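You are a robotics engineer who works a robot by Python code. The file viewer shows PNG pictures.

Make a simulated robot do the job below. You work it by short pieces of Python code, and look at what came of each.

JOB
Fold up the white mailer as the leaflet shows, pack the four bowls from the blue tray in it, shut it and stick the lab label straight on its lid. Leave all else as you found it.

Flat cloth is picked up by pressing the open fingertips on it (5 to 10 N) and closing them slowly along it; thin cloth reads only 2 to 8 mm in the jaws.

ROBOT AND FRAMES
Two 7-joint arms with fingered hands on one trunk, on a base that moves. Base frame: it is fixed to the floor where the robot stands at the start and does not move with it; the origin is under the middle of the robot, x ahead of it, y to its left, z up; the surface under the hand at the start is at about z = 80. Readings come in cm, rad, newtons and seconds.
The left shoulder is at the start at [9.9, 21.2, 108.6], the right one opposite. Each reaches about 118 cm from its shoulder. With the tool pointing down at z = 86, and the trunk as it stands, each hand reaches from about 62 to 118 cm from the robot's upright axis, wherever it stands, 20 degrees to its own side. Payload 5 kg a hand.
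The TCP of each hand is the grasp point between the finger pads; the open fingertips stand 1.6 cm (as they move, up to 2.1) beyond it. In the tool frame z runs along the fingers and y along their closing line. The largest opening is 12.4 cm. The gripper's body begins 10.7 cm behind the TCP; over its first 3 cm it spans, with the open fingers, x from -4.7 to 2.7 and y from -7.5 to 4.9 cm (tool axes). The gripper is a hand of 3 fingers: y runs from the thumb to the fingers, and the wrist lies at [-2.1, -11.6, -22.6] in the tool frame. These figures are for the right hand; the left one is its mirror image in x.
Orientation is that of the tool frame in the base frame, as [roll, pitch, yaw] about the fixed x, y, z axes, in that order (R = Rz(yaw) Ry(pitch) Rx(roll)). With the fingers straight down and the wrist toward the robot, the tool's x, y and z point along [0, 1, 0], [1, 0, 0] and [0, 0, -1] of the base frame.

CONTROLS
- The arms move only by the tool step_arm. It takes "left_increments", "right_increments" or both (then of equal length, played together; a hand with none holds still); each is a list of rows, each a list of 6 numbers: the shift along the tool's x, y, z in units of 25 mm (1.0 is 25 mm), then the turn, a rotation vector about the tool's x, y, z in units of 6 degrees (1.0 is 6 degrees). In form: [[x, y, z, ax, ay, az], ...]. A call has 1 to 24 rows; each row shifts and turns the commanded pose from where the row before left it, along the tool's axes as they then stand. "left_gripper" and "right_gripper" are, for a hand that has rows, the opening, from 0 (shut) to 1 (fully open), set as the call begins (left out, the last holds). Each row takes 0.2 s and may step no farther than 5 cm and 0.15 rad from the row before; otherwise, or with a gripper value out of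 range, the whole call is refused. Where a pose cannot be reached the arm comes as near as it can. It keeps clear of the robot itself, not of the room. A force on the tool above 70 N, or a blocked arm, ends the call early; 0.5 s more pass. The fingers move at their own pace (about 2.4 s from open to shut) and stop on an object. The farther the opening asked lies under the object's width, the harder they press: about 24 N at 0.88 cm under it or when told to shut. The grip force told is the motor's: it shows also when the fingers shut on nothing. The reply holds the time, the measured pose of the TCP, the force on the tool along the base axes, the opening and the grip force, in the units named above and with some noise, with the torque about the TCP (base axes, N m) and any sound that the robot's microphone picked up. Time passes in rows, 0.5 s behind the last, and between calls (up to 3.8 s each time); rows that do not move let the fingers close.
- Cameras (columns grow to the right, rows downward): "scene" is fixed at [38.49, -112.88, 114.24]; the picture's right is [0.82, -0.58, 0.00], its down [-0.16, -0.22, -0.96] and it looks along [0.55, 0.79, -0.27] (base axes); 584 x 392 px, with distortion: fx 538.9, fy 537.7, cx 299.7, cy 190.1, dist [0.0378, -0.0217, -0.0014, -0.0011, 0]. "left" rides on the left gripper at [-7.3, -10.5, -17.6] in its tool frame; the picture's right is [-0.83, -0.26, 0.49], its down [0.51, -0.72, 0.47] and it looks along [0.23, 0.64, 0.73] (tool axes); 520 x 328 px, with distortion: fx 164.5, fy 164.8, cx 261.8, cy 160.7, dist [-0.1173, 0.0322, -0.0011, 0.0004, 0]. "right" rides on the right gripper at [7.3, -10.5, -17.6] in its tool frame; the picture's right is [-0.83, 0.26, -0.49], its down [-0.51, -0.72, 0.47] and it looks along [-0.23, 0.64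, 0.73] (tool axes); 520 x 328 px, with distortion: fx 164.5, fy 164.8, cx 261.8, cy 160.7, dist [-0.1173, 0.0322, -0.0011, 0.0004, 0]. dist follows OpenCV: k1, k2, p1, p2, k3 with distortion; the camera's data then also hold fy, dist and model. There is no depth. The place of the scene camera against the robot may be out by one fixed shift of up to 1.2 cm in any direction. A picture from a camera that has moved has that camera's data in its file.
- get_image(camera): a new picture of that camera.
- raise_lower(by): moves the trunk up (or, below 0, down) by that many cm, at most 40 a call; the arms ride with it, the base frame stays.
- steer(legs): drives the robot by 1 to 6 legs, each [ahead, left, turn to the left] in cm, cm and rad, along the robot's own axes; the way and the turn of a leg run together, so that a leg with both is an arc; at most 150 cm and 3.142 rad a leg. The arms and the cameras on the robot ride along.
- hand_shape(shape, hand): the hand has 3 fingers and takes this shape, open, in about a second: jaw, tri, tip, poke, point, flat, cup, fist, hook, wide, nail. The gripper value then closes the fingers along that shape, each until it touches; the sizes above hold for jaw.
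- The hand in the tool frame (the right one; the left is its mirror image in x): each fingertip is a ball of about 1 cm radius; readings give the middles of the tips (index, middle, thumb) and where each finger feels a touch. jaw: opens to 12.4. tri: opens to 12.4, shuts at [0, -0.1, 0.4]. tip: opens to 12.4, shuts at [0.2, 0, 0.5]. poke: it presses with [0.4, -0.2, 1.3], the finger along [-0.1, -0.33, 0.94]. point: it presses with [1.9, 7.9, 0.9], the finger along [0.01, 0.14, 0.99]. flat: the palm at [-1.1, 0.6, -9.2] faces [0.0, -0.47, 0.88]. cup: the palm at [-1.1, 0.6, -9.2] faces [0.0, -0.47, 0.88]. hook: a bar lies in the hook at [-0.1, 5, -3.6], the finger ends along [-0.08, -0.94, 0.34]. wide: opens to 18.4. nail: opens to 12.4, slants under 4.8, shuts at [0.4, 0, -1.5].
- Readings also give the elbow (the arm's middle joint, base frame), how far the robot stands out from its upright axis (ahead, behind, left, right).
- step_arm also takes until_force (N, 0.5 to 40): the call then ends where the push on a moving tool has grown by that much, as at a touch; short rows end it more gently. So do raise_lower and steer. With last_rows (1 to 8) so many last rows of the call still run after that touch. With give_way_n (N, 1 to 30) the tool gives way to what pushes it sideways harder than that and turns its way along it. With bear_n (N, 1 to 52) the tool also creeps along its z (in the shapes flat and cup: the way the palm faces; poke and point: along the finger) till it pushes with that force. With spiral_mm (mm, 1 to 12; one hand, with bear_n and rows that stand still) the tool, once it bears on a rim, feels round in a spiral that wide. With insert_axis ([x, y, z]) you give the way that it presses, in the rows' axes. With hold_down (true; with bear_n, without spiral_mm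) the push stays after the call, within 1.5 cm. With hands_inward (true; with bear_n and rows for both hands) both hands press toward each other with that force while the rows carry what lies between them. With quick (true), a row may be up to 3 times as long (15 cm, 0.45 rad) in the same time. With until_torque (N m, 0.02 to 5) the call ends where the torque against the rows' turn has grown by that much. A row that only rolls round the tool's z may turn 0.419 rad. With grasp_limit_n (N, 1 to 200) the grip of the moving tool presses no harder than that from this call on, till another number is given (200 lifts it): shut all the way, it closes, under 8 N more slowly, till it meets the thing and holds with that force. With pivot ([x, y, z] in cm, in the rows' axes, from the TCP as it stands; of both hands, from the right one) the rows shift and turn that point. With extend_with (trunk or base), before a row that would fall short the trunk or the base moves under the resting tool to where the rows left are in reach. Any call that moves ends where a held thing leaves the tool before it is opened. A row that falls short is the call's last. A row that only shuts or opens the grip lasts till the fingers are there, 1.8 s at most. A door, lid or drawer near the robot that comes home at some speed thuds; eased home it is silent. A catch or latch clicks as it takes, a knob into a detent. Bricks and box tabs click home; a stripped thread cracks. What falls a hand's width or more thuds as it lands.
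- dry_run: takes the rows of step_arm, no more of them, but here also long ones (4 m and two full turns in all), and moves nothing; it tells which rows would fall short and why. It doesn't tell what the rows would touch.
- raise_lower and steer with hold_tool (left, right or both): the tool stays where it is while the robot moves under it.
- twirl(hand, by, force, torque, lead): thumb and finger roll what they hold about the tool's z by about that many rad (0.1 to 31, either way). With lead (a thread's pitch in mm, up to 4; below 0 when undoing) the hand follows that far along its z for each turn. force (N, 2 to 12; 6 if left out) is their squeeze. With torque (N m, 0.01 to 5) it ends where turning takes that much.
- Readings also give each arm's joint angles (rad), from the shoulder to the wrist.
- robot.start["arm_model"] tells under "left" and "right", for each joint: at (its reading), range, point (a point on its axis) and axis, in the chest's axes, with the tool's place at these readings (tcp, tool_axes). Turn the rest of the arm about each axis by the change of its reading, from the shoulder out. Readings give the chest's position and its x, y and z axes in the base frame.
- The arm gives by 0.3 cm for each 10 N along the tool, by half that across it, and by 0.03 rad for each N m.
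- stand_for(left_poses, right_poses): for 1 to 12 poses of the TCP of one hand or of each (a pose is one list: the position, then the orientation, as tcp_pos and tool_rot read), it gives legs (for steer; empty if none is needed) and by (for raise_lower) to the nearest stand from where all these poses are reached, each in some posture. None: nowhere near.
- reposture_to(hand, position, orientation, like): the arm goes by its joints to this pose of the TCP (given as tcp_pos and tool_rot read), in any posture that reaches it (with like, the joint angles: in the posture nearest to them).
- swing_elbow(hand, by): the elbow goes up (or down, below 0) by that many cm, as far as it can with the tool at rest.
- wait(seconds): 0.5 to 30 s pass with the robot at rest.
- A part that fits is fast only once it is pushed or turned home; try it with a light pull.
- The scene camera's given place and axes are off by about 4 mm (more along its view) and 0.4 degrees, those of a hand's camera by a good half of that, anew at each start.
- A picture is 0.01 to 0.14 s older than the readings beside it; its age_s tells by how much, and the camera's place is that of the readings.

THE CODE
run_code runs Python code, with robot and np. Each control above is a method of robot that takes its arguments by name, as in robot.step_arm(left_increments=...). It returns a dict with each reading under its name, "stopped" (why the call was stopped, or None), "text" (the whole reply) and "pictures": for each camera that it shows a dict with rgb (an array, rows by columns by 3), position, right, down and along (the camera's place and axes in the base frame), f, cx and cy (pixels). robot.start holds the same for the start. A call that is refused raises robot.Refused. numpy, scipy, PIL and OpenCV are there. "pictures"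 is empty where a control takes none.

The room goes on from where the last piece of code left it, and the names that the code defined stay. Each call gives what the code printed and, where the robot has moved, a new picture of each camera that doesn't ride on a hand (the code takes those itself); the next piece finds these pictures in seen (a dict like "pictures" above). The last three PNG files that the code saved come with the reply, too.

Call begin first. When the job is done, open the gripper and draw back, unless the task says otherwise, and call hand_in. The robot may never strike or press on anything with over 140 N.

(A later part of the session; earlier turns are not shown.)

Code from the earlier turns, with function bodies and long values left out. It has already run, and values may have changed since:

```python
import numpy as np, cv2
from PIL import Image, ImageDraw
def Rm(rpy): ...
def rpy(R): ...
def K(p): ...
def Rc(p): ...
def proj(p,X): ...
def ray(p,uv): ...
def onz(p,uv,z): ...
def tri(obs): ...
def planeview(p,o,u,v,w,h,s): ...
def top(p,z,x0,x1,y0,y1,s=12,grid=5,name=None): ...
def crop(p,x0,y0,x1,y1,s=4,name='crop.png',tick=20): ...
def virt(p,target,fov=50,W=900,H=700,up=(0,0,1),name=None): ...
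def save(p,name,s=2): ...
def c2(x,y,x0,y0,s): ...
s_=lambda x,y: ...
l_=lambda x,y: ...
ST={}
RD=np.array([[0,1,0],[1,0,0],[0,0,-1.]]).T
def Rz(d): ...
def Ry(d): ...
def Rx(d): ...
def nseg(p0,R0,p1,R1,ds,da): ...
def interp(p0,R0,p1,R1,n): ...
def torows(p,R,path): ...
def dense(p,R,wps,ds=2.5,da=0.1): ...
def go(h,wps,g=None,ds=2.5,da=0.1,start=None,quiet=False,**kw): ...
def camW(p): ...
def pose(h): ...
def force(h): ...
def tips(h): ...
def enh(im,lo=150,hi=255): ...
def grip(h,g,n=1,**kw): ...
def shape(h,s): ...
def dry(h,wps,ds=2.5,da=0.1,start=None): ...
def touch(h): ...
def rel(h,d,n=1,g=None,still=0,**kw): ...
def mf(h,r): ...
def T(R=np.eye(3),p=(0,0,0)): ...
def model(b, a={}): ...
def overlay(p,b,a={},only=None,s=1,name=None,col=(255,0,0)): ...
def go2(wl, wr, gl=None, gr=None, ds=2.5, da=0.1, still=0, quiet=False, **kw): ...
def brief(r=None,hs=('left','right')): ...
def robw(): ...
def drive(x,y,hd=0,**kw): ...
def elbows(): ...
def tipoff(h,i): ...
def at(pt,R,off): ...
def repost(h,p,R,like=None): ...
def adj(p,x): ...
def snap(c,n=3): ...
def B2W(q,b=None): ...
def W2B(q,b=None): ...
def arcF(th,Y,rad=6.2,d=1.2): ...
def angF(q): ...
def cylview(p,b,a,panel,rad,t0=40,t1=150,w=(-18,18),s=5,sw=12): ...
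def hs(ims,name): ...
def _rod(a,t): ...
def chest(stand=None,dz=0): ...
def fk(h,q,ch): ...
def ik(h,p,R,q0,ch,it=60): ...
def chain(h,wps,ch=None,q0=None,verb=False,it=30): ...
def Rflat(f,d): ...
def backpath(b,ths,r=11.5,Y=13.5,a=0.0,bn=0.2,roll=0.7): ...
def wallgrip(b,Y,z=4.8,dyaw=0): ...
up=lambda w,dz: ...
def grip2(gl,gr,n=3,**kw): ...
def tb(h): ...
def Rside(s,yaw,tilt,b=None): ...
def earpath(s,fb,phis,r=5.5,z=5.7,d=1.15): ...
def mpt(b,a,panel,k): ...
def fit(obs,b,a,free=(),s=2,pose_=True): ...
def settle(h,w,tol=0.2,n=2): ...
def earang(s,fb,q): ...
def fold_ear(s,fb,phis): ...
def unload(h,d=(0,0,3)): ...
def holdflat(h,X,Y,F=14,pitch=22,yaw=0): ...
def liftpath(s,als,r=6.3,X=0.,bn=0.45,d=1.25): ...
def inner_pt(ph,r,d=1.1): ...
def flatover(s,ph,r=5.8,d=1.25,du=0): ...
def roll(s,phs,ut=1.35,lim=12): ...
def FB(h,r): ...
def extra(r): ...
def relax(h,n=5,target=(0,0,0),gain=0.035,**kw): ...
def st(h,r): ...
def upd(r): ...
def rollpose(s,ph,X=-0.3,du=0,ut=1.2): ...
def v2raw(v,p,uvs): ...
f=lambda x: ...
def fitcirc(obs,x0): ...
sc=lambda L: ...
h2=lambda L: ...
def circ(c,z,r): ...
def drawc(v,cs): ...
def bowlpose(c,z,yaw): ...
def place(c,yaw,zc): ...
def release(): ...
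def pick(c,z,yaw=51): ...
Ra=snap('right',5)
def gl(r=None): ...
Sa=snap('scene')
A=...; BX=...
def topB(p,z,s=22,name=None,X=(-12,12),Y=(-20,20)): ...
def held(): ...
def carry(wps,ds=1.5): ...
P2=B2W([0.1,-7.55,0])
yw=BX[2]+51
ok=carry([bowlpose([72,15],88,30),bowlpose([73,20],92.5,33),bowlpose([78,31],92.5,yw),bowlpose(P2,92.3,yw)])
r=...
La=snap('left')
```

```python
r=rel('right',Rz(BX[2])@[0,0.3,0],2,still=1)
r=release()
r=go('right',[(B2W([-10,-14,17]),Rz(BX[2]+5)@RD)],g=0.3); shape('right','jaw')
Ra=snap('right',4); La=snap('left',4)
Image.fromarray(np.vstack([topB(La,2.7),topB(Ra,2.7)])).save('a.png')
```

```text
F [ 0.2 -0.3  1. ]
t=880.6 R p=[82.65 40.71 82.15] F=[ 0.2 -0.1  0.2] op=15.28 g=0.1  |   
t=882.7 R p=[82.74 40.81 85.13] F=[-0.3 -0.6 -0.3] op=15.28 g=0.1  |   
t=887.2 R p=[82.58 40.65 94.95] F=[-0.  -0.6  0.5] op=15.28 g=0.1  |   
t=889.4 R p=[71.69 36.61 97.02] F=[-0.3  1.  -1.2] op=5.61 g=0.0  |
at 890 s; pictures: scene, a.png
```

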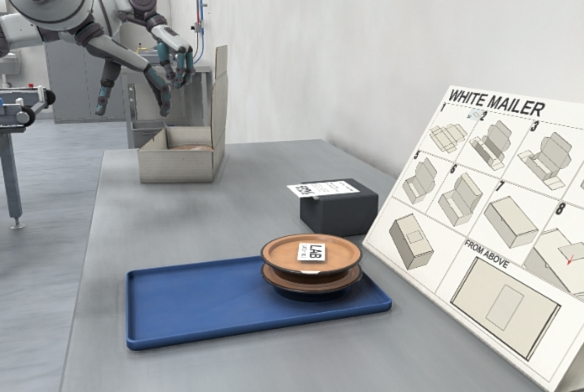

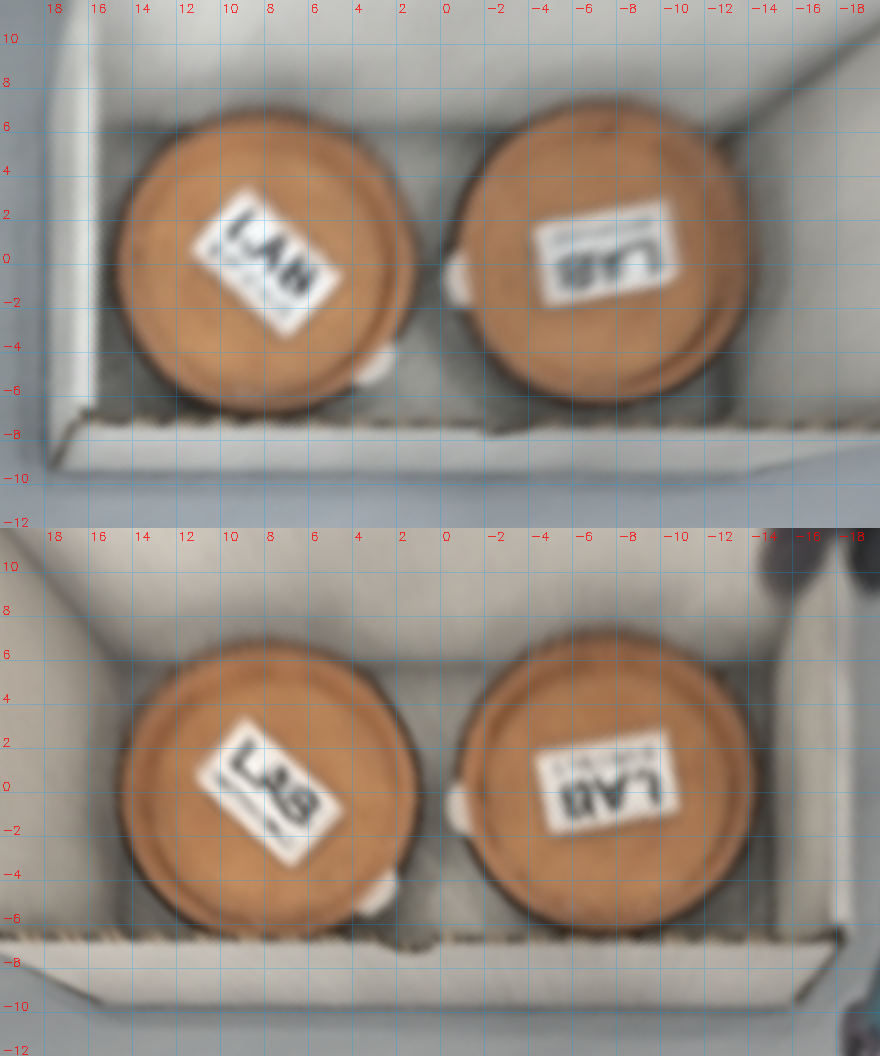

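```python
def endgrip(b,s,X=-2.,z=6.0): return (B2W([X,s*16.6,z],b),Rside(s,90,0,b))
BX=np.array([84.85,47.55,-14.9]); bt=np.array([79.,22,0]); seq=[BX+(bt-BX)*i/4 for i in range(5)]
for stn in [robw(),(0,36,-7),(4,36,-7),(0,40,-10)]:
    ch=chest(stn); print(np.round(stn),chain('left',[endgrip(b,1) for b in seq],ch),chain('right',[endgrip(b,-1) for b in seq],ch))
drive(2,38,-7,hold_tool='both')
wl,wr=endgrip(BX,1),endgrip(BX,-1)
r=go2([(B2W([-6,22,19]),Rz(-70)@RD),up(wl,9)],[(B2W([-8,-20,17]),Rz(40)@RD),up(wr,9)],gl=0.3,gr=0.3)
settle('left',up(wl,6)); settle('right',up(wr,6))
r=go2([wl],[wr],ds=1,until_force=4)
r=grip2(0,0,4,grasp_limit_n=12); brief(r)
```

```text
[-2. 14. -0.] (np.float64(163.2), np.float64(0.0)) (np.float64(0.0), np.float64(0.63))
[ 0 36 -7] (np.float64(0.0), np.float64(0.4)) (np.float64(0.0), np.float64(0.56))
[ 4 36 -7] (np.float64(0.0), np.float64(0.44)) (np.float64(0.0), np.float64(0.59))
[  0  40 -10] (np.float64(0.0), np.float64(0.44)) (np.float64(0.0), np.float64(0.52))
robot [ 1.87 38.01 -7.01]
t=897.1 L p=[ 85.3   72.16 100.18] F=[ 0.  -0.4  0.7] op=0.0 g=11.3  | R p=[71.63 36.64 97.  ] F=[-0.1  0.4  0.1] op=12.17 g=0.0  |   
t=901.3 L p=[87.12 64.37 94.95] F=[-0.3 -0.6  0. ] op=3.7 g=0.0  | R p=[78.71 31.95 95.04] F=[-0.2  0.4  0.1] op=3.75 g=0.1  |   
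t=906.1 L p=[87.15 64.18 86.14] F=[ 0.6 -0.   0.5] op=3.7 g=0.0  | R p=[78.62 32.03 86.13] F=[ 0.8 -0.3  0. ] op=3.75 g=0.0  |   
t=908.5 L p=[87.17 64.18 86.11] F=[-0.1 -0.1  0.1] op=0.43 g=11.9 T=[[86.3, 64.21, 85.62], [88.71, 63.64, 85.62], [87.37, 64.92, 85.83]] | R p=[78.63 32.05 86.09] F=[0.2 0.8 0.2] op=0.6 g=11.3 T=[[77.84, 32.57, 85.6], [80.21, 32.02, 85.65], [78.34, 31.4, 85.71]] |
at 909 s; pictures: scene
```

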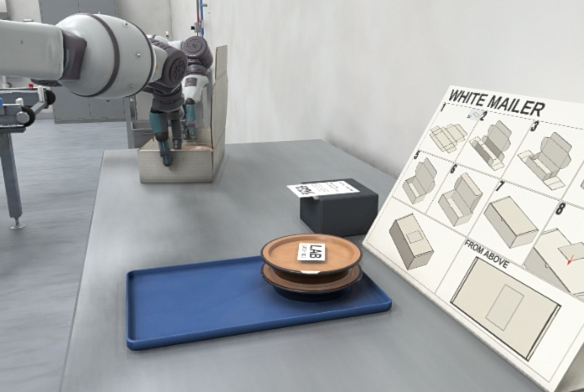

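```python
r=go2([endgrip(b,1) for b in seq[1:]],[endgrip(b,-1) for b in seq[1:]],ds=0.9,da=0.04,still=2)
r=grip2(.3,.3,3)
BX=bt.copy()
r=go2([up(endgrip(BX,1),10)],[up(endgrip(BX,-1),10)])
r=go2([(B2W([-6,30,20]),Rz(-35)@RD)],[(B2W([-10,-20,18]),Rz(10)@RD)],gl=0,gr=0)
drive(-2,14,0,hold_tool='both')
La=snap('left',4); Ra=snap('right',4)
Image.fromarray(np.vstack([topB(La,2.7),topB(Ra,2.7)])).save('a.png'); overlay(Ra,BX,A,s=2,name='b.png');
```

```text
t=913.8 L p=[79.43 45.02 86.07] F=[ 0.4  0.8 -0.1] op=0.43 g=11.7 T=[[78.53, 44.92, 85.56], [80.97, 44.73, 85.58], [79.47, 45.85, 85.68]] | R p=[77.26 12.01 86.07] F=[0.3 0.9 2.6] op=0.59 g=11.9 T=[[76.44, 12.32, 85.57], [78.73, 12.18, 85.69], [77.1, 11.3, 85.81]] |   
t=916.0 L p=[76.92 38.42 86.06] F=[-0.3 -0.6 -0.2] op=0.41 g=12.3 T=[[76.05, 38.22, 85.61], [78.47, 38.26, 85.51], [76.79, 39.25, 85.75]] | R p=[76.83  5.47 86.14] F=[-0.3  1.1  2.7] op=0.6 g=12.2 T=[[75.94, 5.79, 85.66], [78.3, 5.77, 85.71], [76.74, 4.78, 85.9]] |   
t=919.5 L p=[76.72 38.72 96.15] F=[-1.3 -0.2 -0.1] op=3.61 g=0.1  | R p=[77.14  5.62 96.21] F=[-0.4  0.7  0.1] op=3.88 g=0.1  |   
t=922.7 L p=[ 73.23  51.93 100.26] F=[ 0.2  0.8 -0.7] op=0.0 g=12.6  | R p=[68.9   1.76 98.11] F=[-0.5  0.   0. ] op=0.0 g=12.2  |   
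robot [-2.06 13.39 -0.08]
t=929.5 L p=[ 73.4   51.93 100.14] F=[ 0.3 -1.   0.3] op=0.0 g=12.0  | R p=[68.88  1.7  98.14] F=[-0.1 -0.3  0.8] op=0.0 g=12.4  |
at 930 s; pictures: scene, a.png, b.png
```

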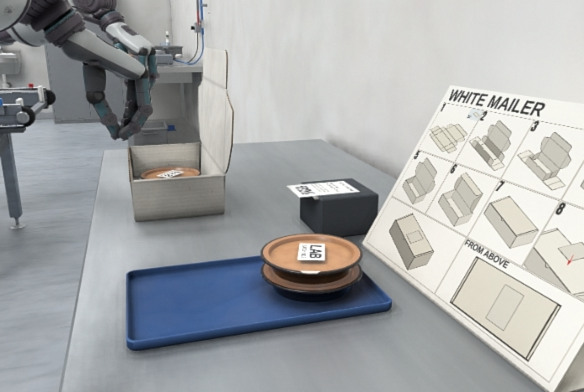

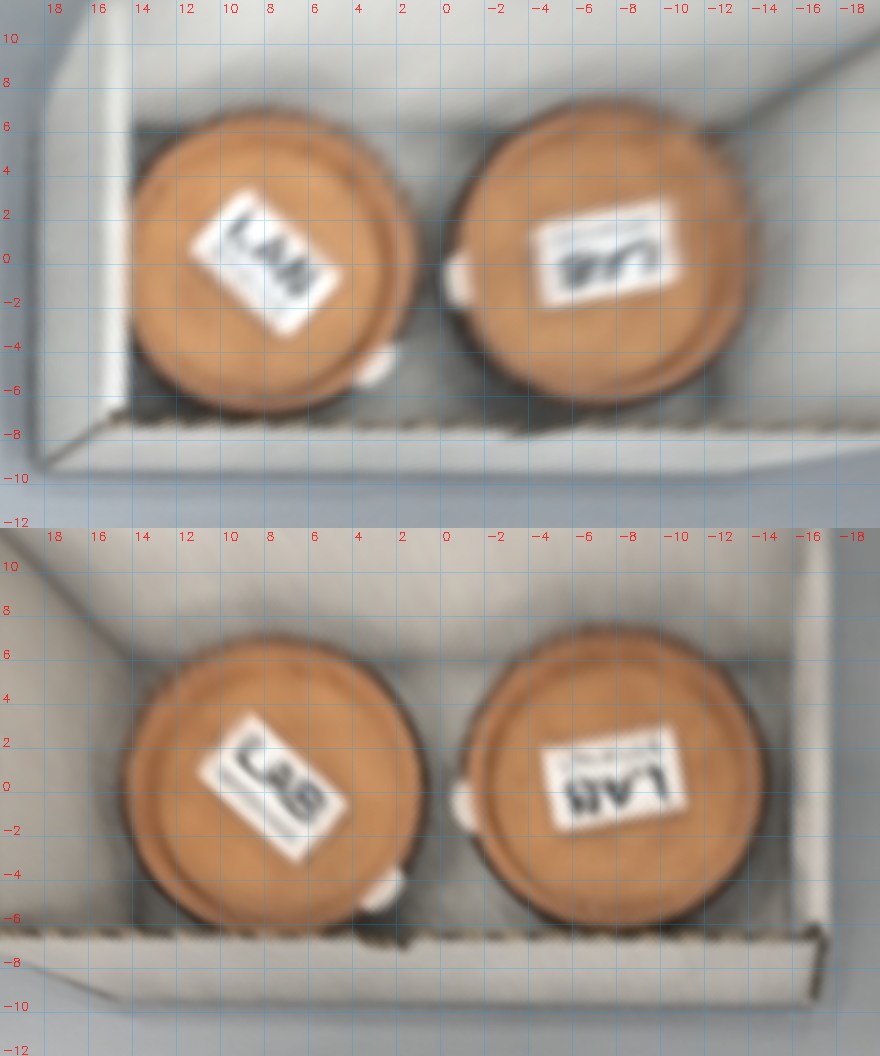

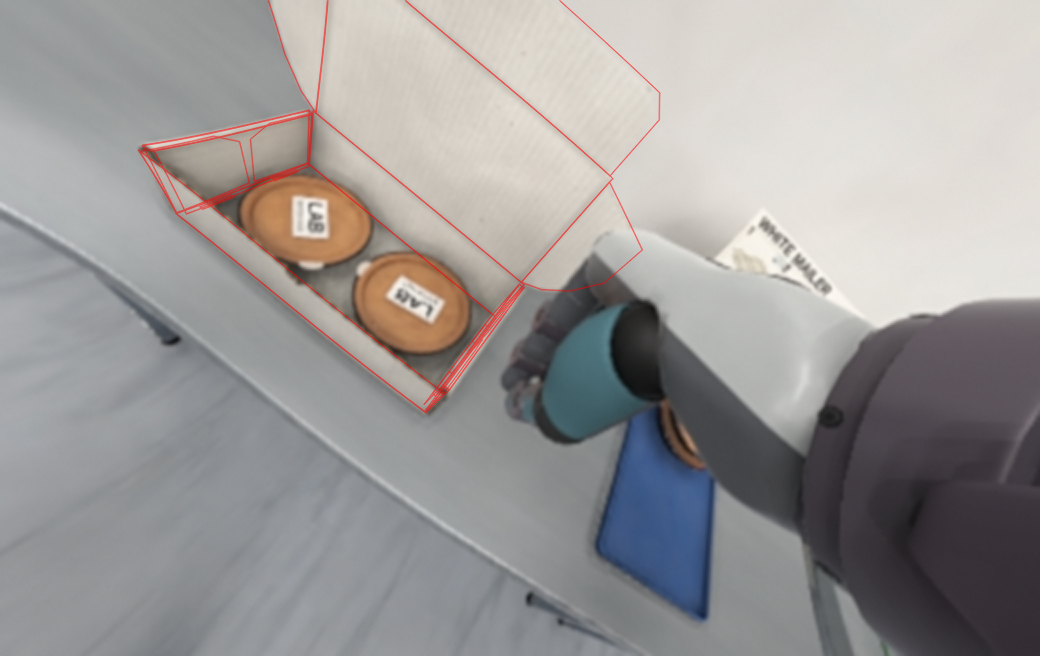

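```python
def pick(c,z,yaw):
    w=at([c[0],c[1],z],Rz(yaw)@RD,np.array([-0.5,0.35,0]))
    r=go('right',[up(w,95-z),up(w,4.5)],g=0.88,quiet=True); settle('right',up(w,3.5),0.15)
    r=go('right',[w],ds=0.6,until_force=3,quiet=True)
    if r['stopped']: return False
    settle('right',w,0.12)
    r=grip('right',0.0,6,grasp_limit_n=18); gl(r)
    r=upd(robot.wait(seconds=1.5)); gl(r)
    if not held(): return False
    r=rel('right',[0,0,1.2],5,still=3); gl(r)
    r=upd(robot.wait(seconds=2)); gl(r)
    return held()
r=go('right',[([76,-20,97],Rz(25)@RD)],quiet=True); shape('right','wide')
ok=pick([93.3,-31.05],84.6,40); print(ok)
Sa=snap('scene'); virt(Sa,[93,-31,86],fov=22,name='a.png');
```

```text
z 84.6 op 13.49 g 18.1 F [-0.2 -0.2  0.4] Tq [-0.04, 0.12, 0.02] touch [[0.66, 7.08, -0.9], [-1.5, 6.98, -0.72], [-0.04, -6.75, -0.74]] tips [[0.91, 7.88, -0.1], [-1.66, 7.34, 0.47], [0.07, -7.61, -0.01]]
 z 84.65 op 13.37 g 18.1 F [-0.   0.2  2. ] Tq [-0.08, 0.22, -0.02] touch [[0.85, 7.04, -0.98], [-1.35, 7.02, -0.72], [0.03, -6.82, -0.88]] tips [[0.91, 7.88, -0.1], [-1.5, 7.34, 0.49], [0.01, -7.65, 0.01]]
 z 85.74 op 13.44 g 17.8 F [ 0.1  0.2 -2.6] Tq [-0.01, 0.01, 0.05] touch [[0.73, 7.09, -0.92], [-1.42, 7.07, -0.7], [-0.01, -6.8, -0.81]] tips [[0.91, 7.88, -0.1], [-1.5, 7.34, 0.49], [0.09, -7.62, -0.01]]
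 z 85.73 op 13.45 g 17.3 F [-0.  -0.  -2.3] Tq [-0.02, 0.02, 0.02] touch [[0.69, 7.11, -0.93], [-1.47, 6.99, -0.66], [-0.03, -6.84, -0.76]] tips [[0.91, 7.88, -0.1], [-1.5, 7.34, 0.49], [0.09, -7.62, -0.01]]
True
at 949 s; pictures: scene, a.png
```

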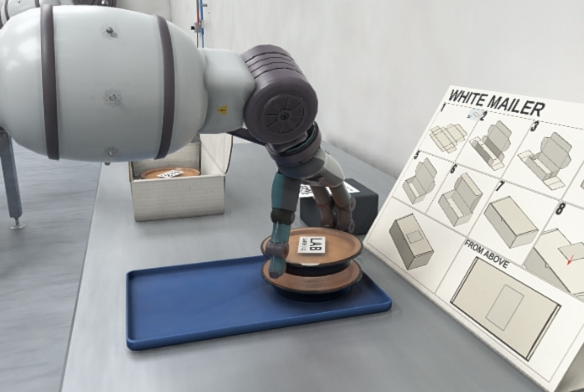

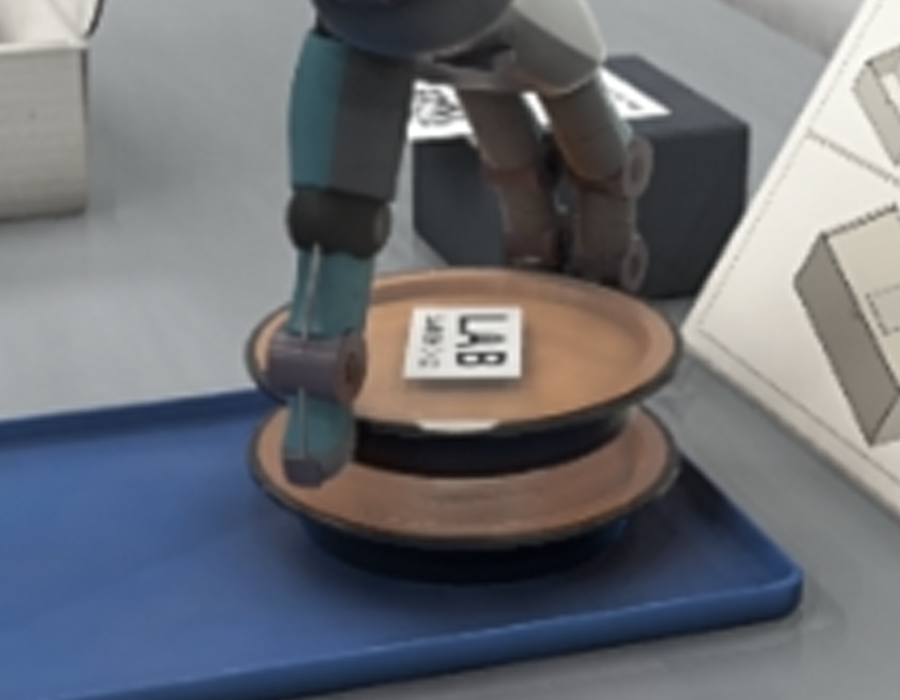

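```python
r=go('left',[([74,60,100],Rz(-35)@RD)],quiet=True)
offB=np.array([-0.35,0.17,0]); P1=B2W([0.1,7.7,0])
ok=carry([bowlpose([93.3,-31],87.5,40),bowlpose([80,-24,0],88,25),bowlpose([76,-10],93,5),bowlpose([77,8],93,-22),bowlpose([78,22],93,-42),bowlpose(P1,92.5,-51)])
if ok: settle('right',bowlpose(P1,91.8,-51),0.12)
Ra=snap('right',4); La=snap('left',4); zr=pose('right')[0][2]+0.85-80.1
Image.fromarray(np.vstack([np.hstack([topB(Ra,zr,Y=(-2,18)),topB(Ra,2.7,Y=(-2,18))]),np.hstack([topB(La,zr,Y=(-2,18)),topB(La,2.7,Y=(-2,18))])])).save('a.png'); print(W2B(pose('right')[0]))
```

```text
[ 92.83 -30.75  87.6 ] [ 0.4  0.3 -2.2] 17.8 [-0.87, -0.73, -0.8]
   [ 79.69 -23.8   87.88] [ 0.5  0.5 -2.2] 17.9 [-0.85, -0.76, -0.81]
   [75.99 -9.61 92.98] [ 0.3  0.7 -2.7] 18.0 [-0.96, -0.77, -0.85]
   [76.77  8.38 93.02] [-0.3 -0.4 -2.5] 18.2 [-0.9, -0.8, -0.84]
   [78.18 22.34 92.99] [-0.6  0.2 -1.8] 17.9 [-0.92, -0.79, -0.8]
   [79.26 30.22 92.53] [-0.1 -1.1 -2.8] 18.2 [-0.89, -0.88, -0.81]
[ 0.28  8.18 11.79]
at 965 s; pictures: scene, a.png
```

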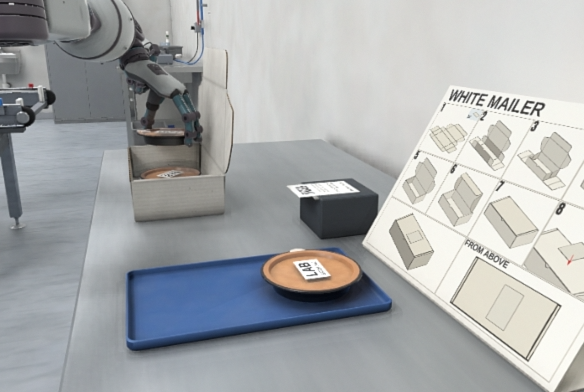

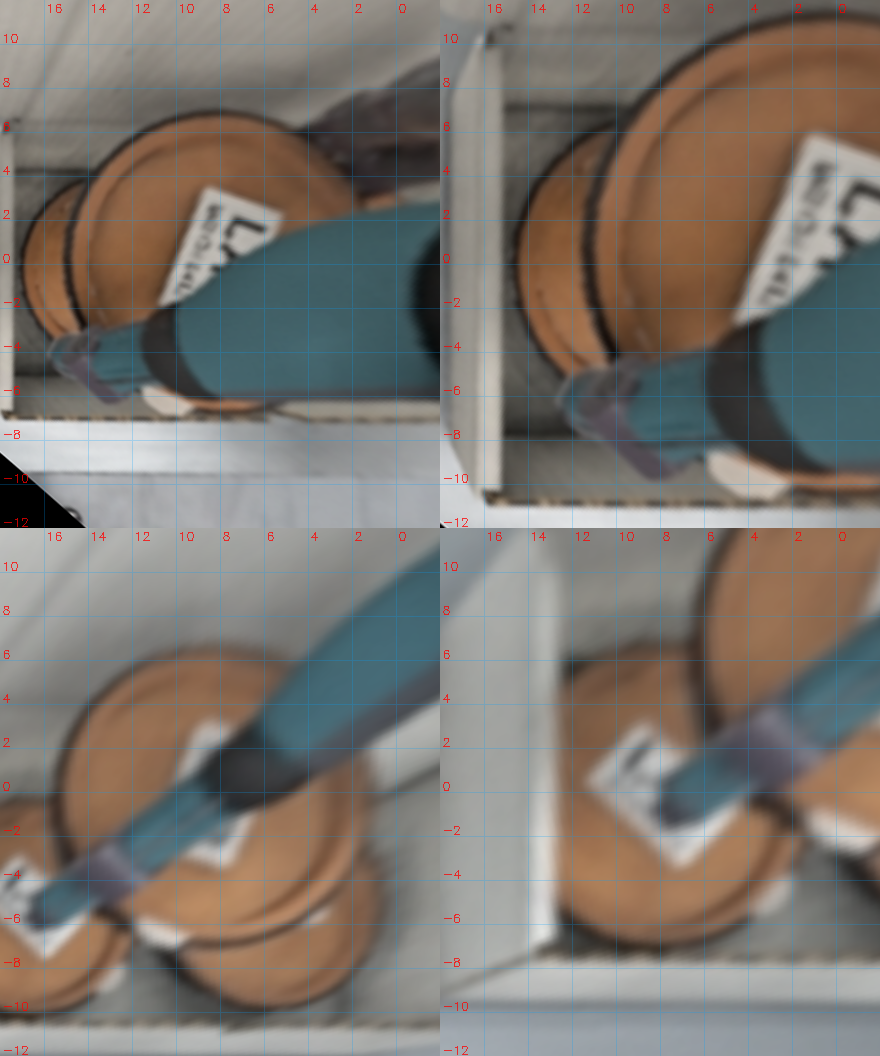

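```python
P1=B2W([0.1,7.5,0])
r=place(P1,-51,84.6)
print(tb('right'))
r=release()
Ra=snap('right',4); La=snap('left',4); Sa=snap('scene')
hs([topB(Ra,5.3,Y=(-2,18)),topB(La,5.3,Y=(-2,18))],'a.png'); virt(Sa,[79,22,86],fov=14,name='b.png');
```

```text
t=968.0 R p=[79.4  29.85 85.82] F=[ 0.   0.9 -2.2] op=13.5 g=18.2 T=[[84.32, 24.86, 86.71], [82.71, 23.56, 86.64], [75.19, 35.18, 86.59]] |   
t=971.1 R p=[79.26 29.87 84.63] F=[ 0.1  0.2 -1.7] op=13.5 g=17.7 T=[[84.25, 25.02, 85.56], [82.53, 23.45, 85.42], [74.87, 35.15, 85.43]] |   
[[5.2, 3.0, 5.5], [3.5, 1.4, 5.3], [-4.1, 13.2, 5.3]]
F [ 0.1 -0.2  0.3]
t=973.7 R p=[79.36 29.83 84.46] F=[ 0.1 -0.1  0.3] op=15.34 g=0.1  |   
t=975.7 R p=[79.37 29.91 87.38] F=[-0.7 -0.1  0.1] op=15.34 g=0.0  |   
t=979.2 R p=[79.36 29.82 95.14] F=[-1.1 -0.2 -0.2] op=15.34 g=0.0  |
at 979 s; pictures: scene, a.png, b.png
```

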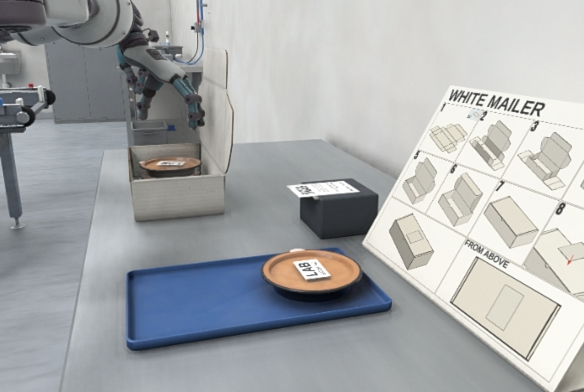

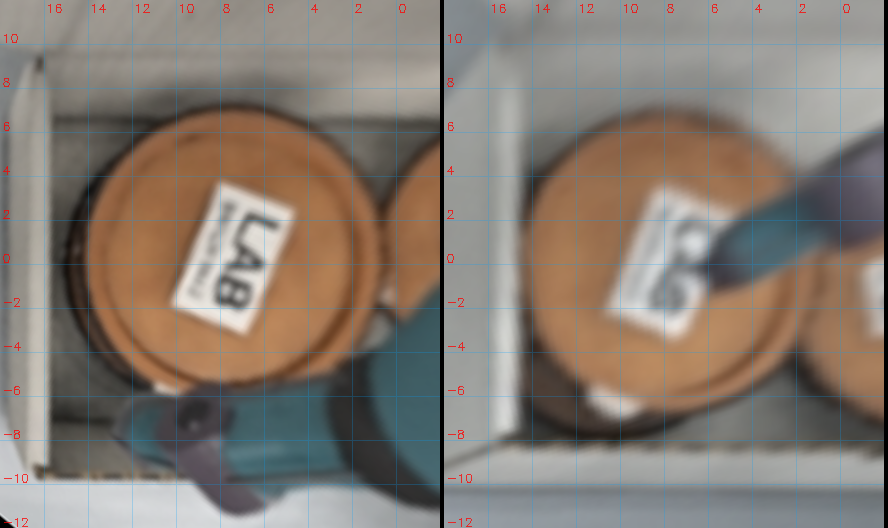

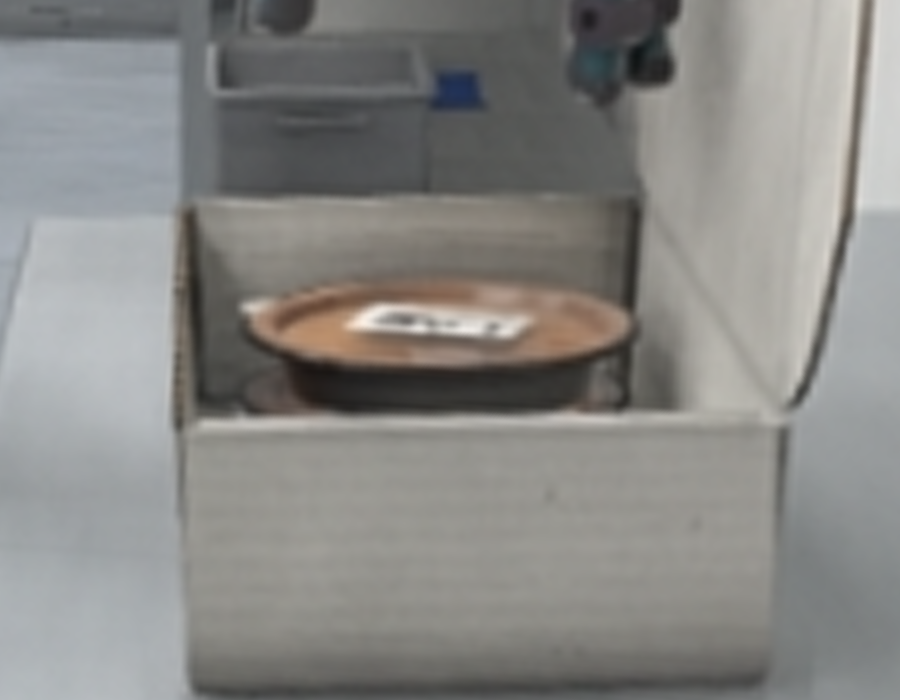

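```python
import inspect
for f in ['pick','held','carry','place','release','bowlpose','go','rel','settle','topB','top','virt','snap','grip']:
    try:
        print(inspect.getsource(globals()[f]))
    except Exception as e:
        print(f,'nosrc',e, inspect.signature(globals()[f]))
print(pose('right'),pose('left'))
print(BX,A)
```

```text
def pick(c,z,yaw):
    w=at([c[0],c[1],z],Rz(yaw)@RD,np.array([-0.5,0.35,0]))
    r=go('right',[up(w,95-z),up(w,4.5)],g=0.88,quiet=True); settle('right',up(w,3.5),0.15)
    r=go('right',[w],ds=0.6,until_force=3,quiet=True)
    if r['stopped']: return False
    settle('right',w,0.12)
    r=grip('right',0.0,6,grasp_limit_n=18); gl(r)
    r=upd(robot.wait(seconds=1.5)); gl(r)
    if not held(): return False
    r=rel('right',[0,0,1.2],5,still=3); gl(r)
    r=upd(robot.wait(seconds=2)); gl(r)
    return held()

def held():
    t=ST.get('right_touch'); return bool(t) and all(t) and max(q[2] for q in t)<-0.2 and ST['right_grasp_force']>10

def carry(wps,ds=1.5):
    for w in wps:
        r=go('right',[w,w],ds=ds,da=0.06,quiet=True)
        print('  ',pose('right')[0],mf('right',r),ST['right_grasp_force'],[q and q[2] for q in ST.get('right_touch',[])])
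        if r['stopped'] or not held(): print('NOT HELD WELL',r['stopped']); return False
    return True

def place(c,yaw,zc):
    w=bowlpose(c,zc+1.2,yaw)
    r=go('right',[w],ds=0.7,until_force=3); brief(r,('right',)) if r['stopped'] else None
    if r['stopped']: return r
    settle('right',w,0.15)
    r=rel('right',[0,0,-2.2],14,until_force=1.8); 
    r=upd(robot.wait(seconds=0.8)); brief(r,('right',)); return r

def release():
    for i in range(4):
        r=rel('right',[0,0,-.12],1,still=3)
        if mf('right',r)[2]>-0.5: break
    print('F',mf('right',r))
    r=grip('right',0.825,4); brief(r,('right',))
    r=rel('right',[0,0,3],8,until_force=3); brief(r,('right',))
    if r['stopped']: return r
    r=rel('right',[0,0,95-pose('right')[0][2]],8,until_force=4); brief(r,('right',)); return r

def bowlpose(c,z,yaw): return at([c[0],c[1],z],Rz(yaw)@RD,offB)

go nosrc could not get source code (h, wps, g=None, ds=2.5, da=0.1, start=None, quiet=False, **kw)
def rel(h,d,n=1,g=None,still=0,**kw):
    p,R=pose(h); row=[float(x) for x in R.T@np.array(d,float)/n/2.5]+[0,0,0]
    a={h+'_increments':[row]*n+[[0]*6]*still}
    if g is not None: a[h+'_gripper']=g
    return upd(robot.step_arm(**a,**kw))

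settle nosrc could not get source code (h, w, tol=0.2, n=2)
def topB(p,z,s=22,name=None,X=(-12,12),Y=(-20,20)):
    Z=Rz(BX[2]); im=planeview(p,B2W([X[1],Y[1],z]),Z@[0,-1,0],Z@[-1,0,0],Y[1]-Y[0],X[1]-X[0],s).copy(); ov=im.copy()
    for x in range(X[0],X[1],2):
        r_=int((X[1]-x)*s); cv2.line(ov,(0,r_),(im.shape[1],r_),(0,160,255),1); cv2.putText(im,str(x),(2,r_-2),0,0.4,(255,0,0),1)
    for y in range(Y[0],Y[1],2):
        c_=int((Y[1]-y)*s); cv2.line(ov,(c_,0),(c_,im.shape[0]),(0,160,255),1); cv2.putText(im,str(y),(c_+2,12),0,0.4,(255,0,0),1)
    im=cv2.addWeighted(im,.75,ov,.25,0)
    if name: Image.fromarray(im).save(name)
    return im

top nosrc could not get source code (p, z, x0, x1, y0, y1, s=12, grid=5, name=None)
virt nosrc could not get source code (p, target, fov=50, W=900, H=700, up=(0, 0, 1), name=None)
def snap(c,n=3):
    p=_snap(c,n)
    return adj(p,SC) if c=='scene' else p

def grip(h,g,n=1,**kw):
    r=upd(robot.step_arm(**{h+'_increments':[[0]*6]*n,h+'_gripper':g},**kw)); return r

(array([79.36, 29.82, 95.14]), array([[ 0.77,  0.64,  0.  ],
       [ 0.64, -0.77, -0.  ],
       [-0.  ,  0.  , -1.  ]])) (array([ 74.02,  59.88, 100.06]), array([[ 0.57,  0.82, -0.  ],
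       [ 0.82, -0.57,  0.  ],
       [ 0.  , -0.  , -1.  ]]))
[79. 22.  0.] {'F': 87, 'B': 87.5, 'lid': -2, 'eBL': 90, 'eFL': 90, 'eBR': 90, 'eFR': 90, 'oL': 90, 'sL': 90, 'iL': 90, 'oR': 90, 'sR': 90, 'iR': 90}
at 979 s; pictures: none, as the robot has not moved
```

```python
print(offB)
w=at([93.3,-31.05,97],Rz(51)@RD,np.array([-0.5,0.35,0]))
w1=(np.array([82,5,98.]),Rz(0)@RD)
print(chain('right',[w1,w,up(w,-15)],chest(None) if False else None) if False else '')
r=go('right',[up(pose('right'),3),w1,w],g=0.88)
p=snap('right'); 
im=top(p,82.9,78,106,-45,-17,s=24,grid=2,name='a.png')
save(p,'b.png')
```

```text
[-0.35  0.17  0.  ]

t=984.6 R p=[ 89.75 -21.95  97.  ] F=[0.2 0.9 0.4] op=15.89 g=0.0  |   
t=985.9 R p=[ 92.38 -30.91  96.72] F=[ 0.1 -0.2  0.3] op=15.89 g=0.1  |
at 986 s; pictures: scene, a.png, b.png
```

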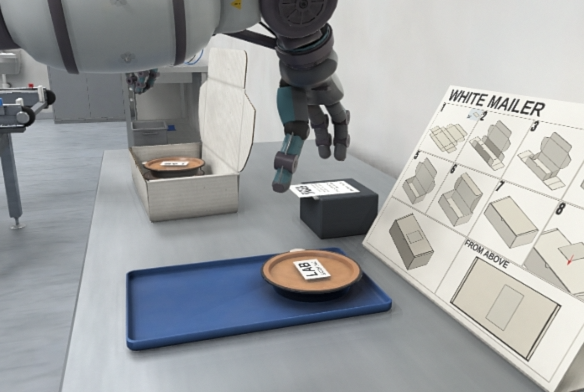

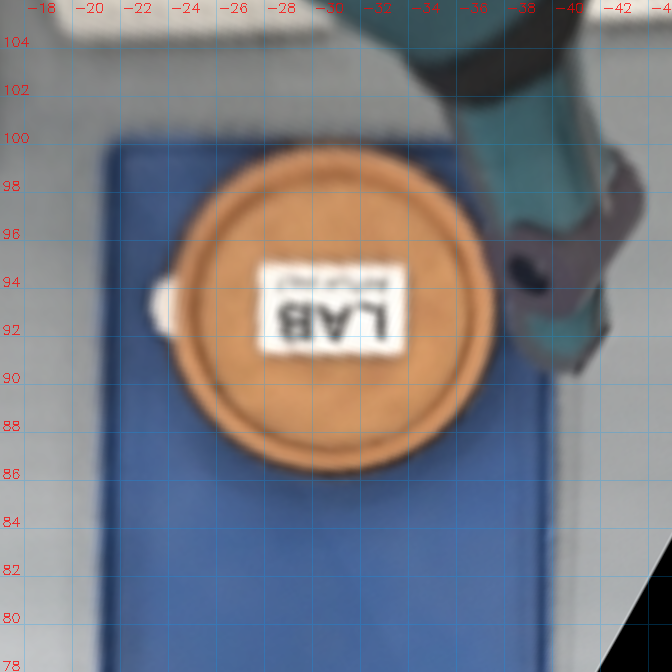

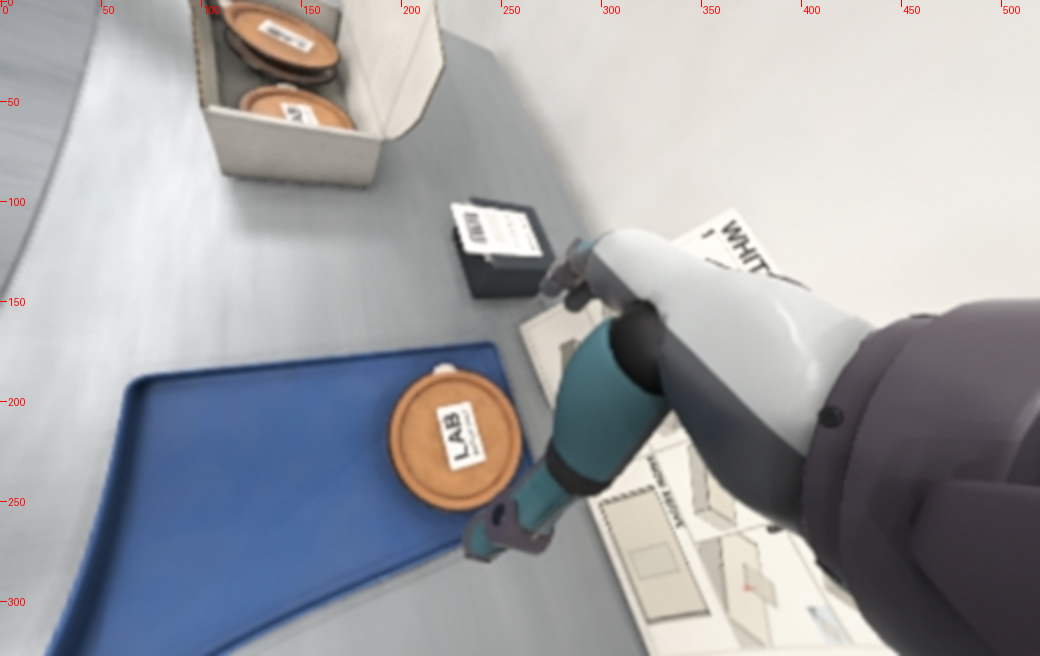

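```python
ok=pick([93.25,-30.95],82.1,51); print(ok)
p=snap('right'); save(p,'b.png')
```

```text
z 82.24 op 13.62 g 17.8 F [-0.1 -0.3  0.5] Tq [-0.1, 0.16, 0.03] touch [[0.92, 6.98, -0.89], [-1.47, 7.07, -0.59], [0.08, -6.9, -0.69]] tips [[0.81, 7.79, -0.16], [-1.51, 7.54, 0.36], [-0.03, -7.73, -0.09]]
 z 82.25 op 13.59 g 17.6 F [-0.2 -0.8  1.4] Tq [-0.11, 0.19, -0.02] touch [[0.91, 6.92, -0.96], [-1.34, 7.22, -0.53], [0.01, -6.86, -0.7]] tips [[0.92, 7.78, -0.11], [-1.49, 7.43, 0.29], [-0.03, -7.73, -0.09]]
 z 83.24 op 13.55 g 18.0 F [-0.1 -0.1 -2.2] Tq [-0.01, 0.02, -0.03] touch [[0.9, 6.98, -0.83], [-1.37, 7.05, -0.67], [0.09, -6.88, -0.58]] tips [[0.92, 7.78, -0.11], [-1.49, 7.43, 0.29], [-0.03, -7.73, -0.09]]
 z 83.24 op 13.46 g 18.0 F [-0.1  0.  -2.4] Tq [0.01, -0.04, -0.01] touch [[0.76, 7.08, -0.76], [-1.33, 7.17, -0.6], [0.04, -6.84, -0.55]] tips [[0.74, 7.65, -0.04], [-1.53, 7.48, 0.41], [-0.04, -7.87, -0.08]]
True
at 999 s; pictures: scene, b.png
```

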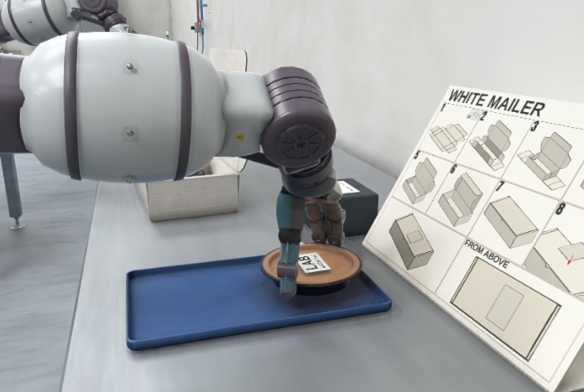

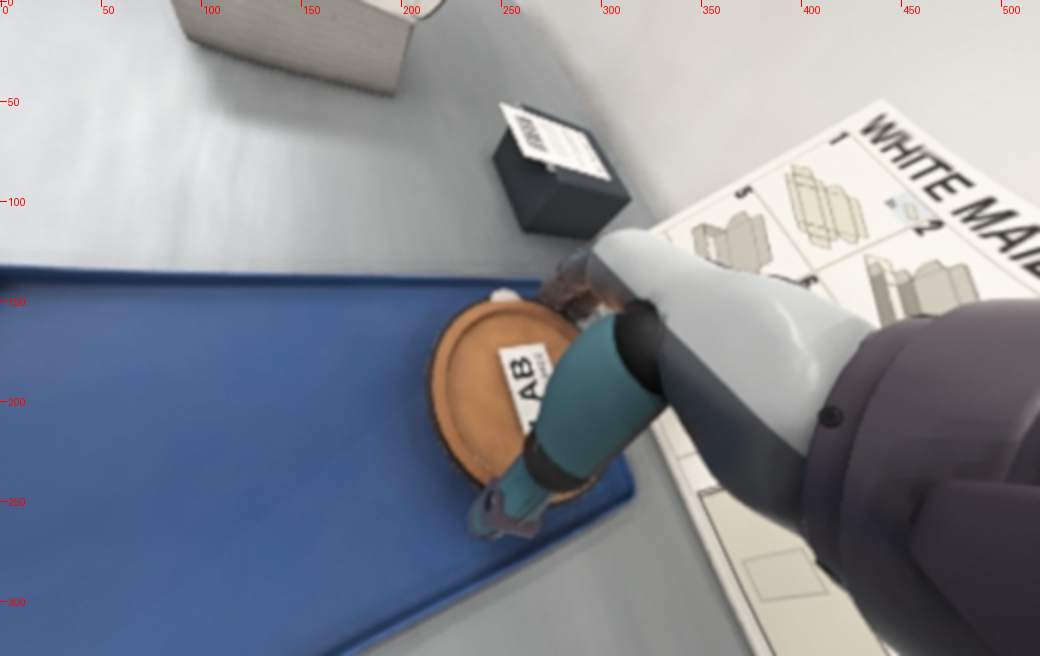

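```python
c=B2W([0.5,-7.75,0])
ok=carry([bowlpose([93.25,-30.95],87,51),bowlpose([82,-27],88,51),bowlpose([79,-12],92.5,51),bowlpose([78.8,2],92.7,51),bowlpose([79,c[1]],92.7,51)])
print(ok)
p=snap('right'); 
zb=pose('right')[0][2]+0.7
im1=topB(p,zb-80.1,22,None,(-12,12),(-20,6)); im2=topB(p,2.7,22,None,(-12,12),(-20,6))
hs([im1,im2],'a.png'); save(p,'b.png')
```

```text
[ 92.92 -30.82  87.13] [-0.4 -0.2 -1.8] 18.2 [-0.73, -0.64, -0.62]
   [ 81.74 -27.14  87.91] [ 0.1 -0.1 -2.2] 18.0 [-0.74, -0.52, -0.55]
   [ 78.53 -11.67  92.59] [ 0.1 -0.3 -3.2] 18.1 [-0.72, -0.62, -0.5]
   [78.51  1.82 92.7 ] [ 0.1  0.1 -1.7] 17.6 [-0.73, -0.54, -0.51]
   [78.52 14.35 92.86] [ 0.6 -0.9 -1.8] 18.1 [-0.7, -0.58, -0.49]
True
at 1010 s; pictures: scene, a.png, b.png
```

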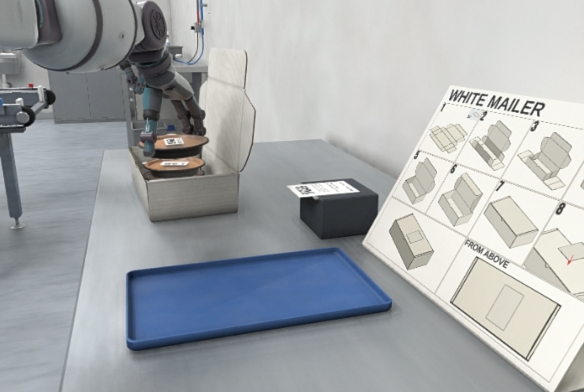

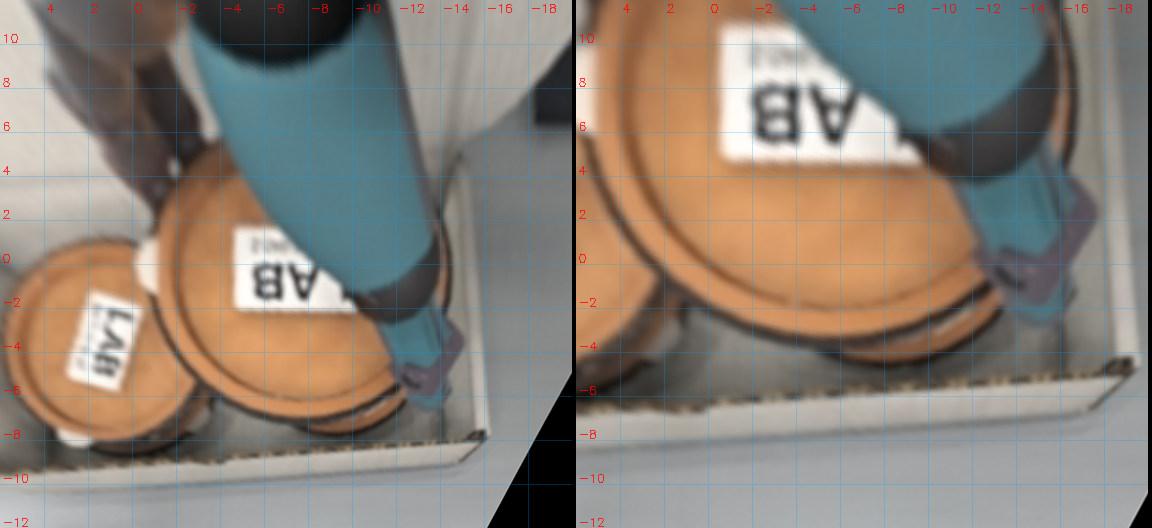

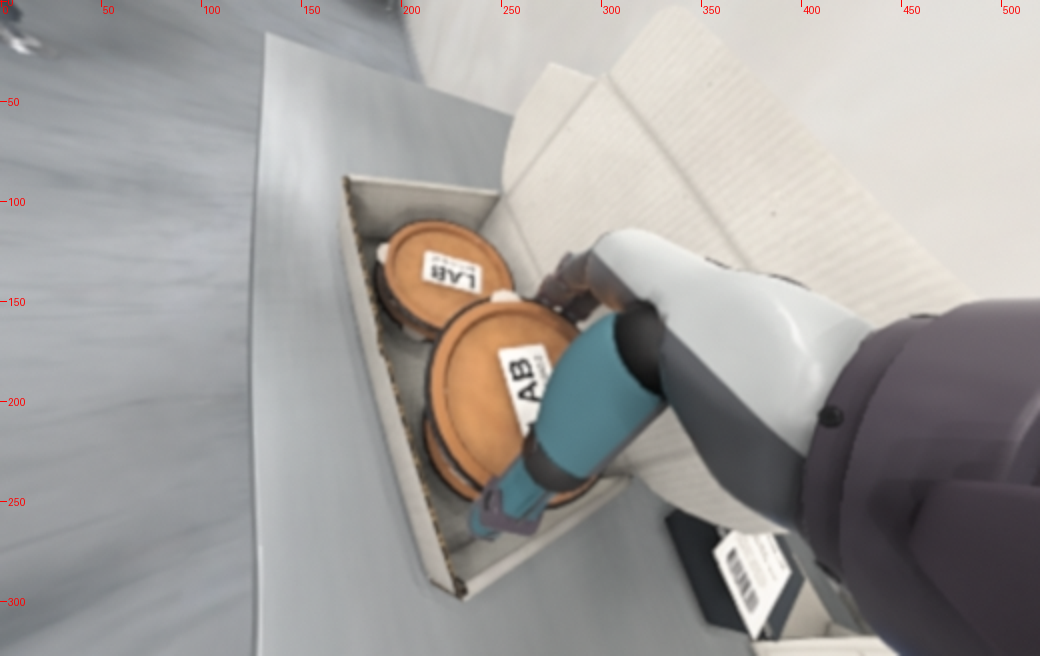

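```python
ps=snap('scene'); pl=snap('left'); pr=snap('right')
im1=topB(pl,7.85,20,None,(-14,14),(-22,22)); im2=topB(pr,7.85,20,None,(-14,14),(-22,22))
Image.fromarray(np.vstack([im1,im2])).save('a.png')
overlay(ps,BX,A,s=2,name='b.png'); overlay(pl,BX,A,s=2,name='c.png')
```

```text
at 1010 s; pictures: a.png, b.png, c.png
```

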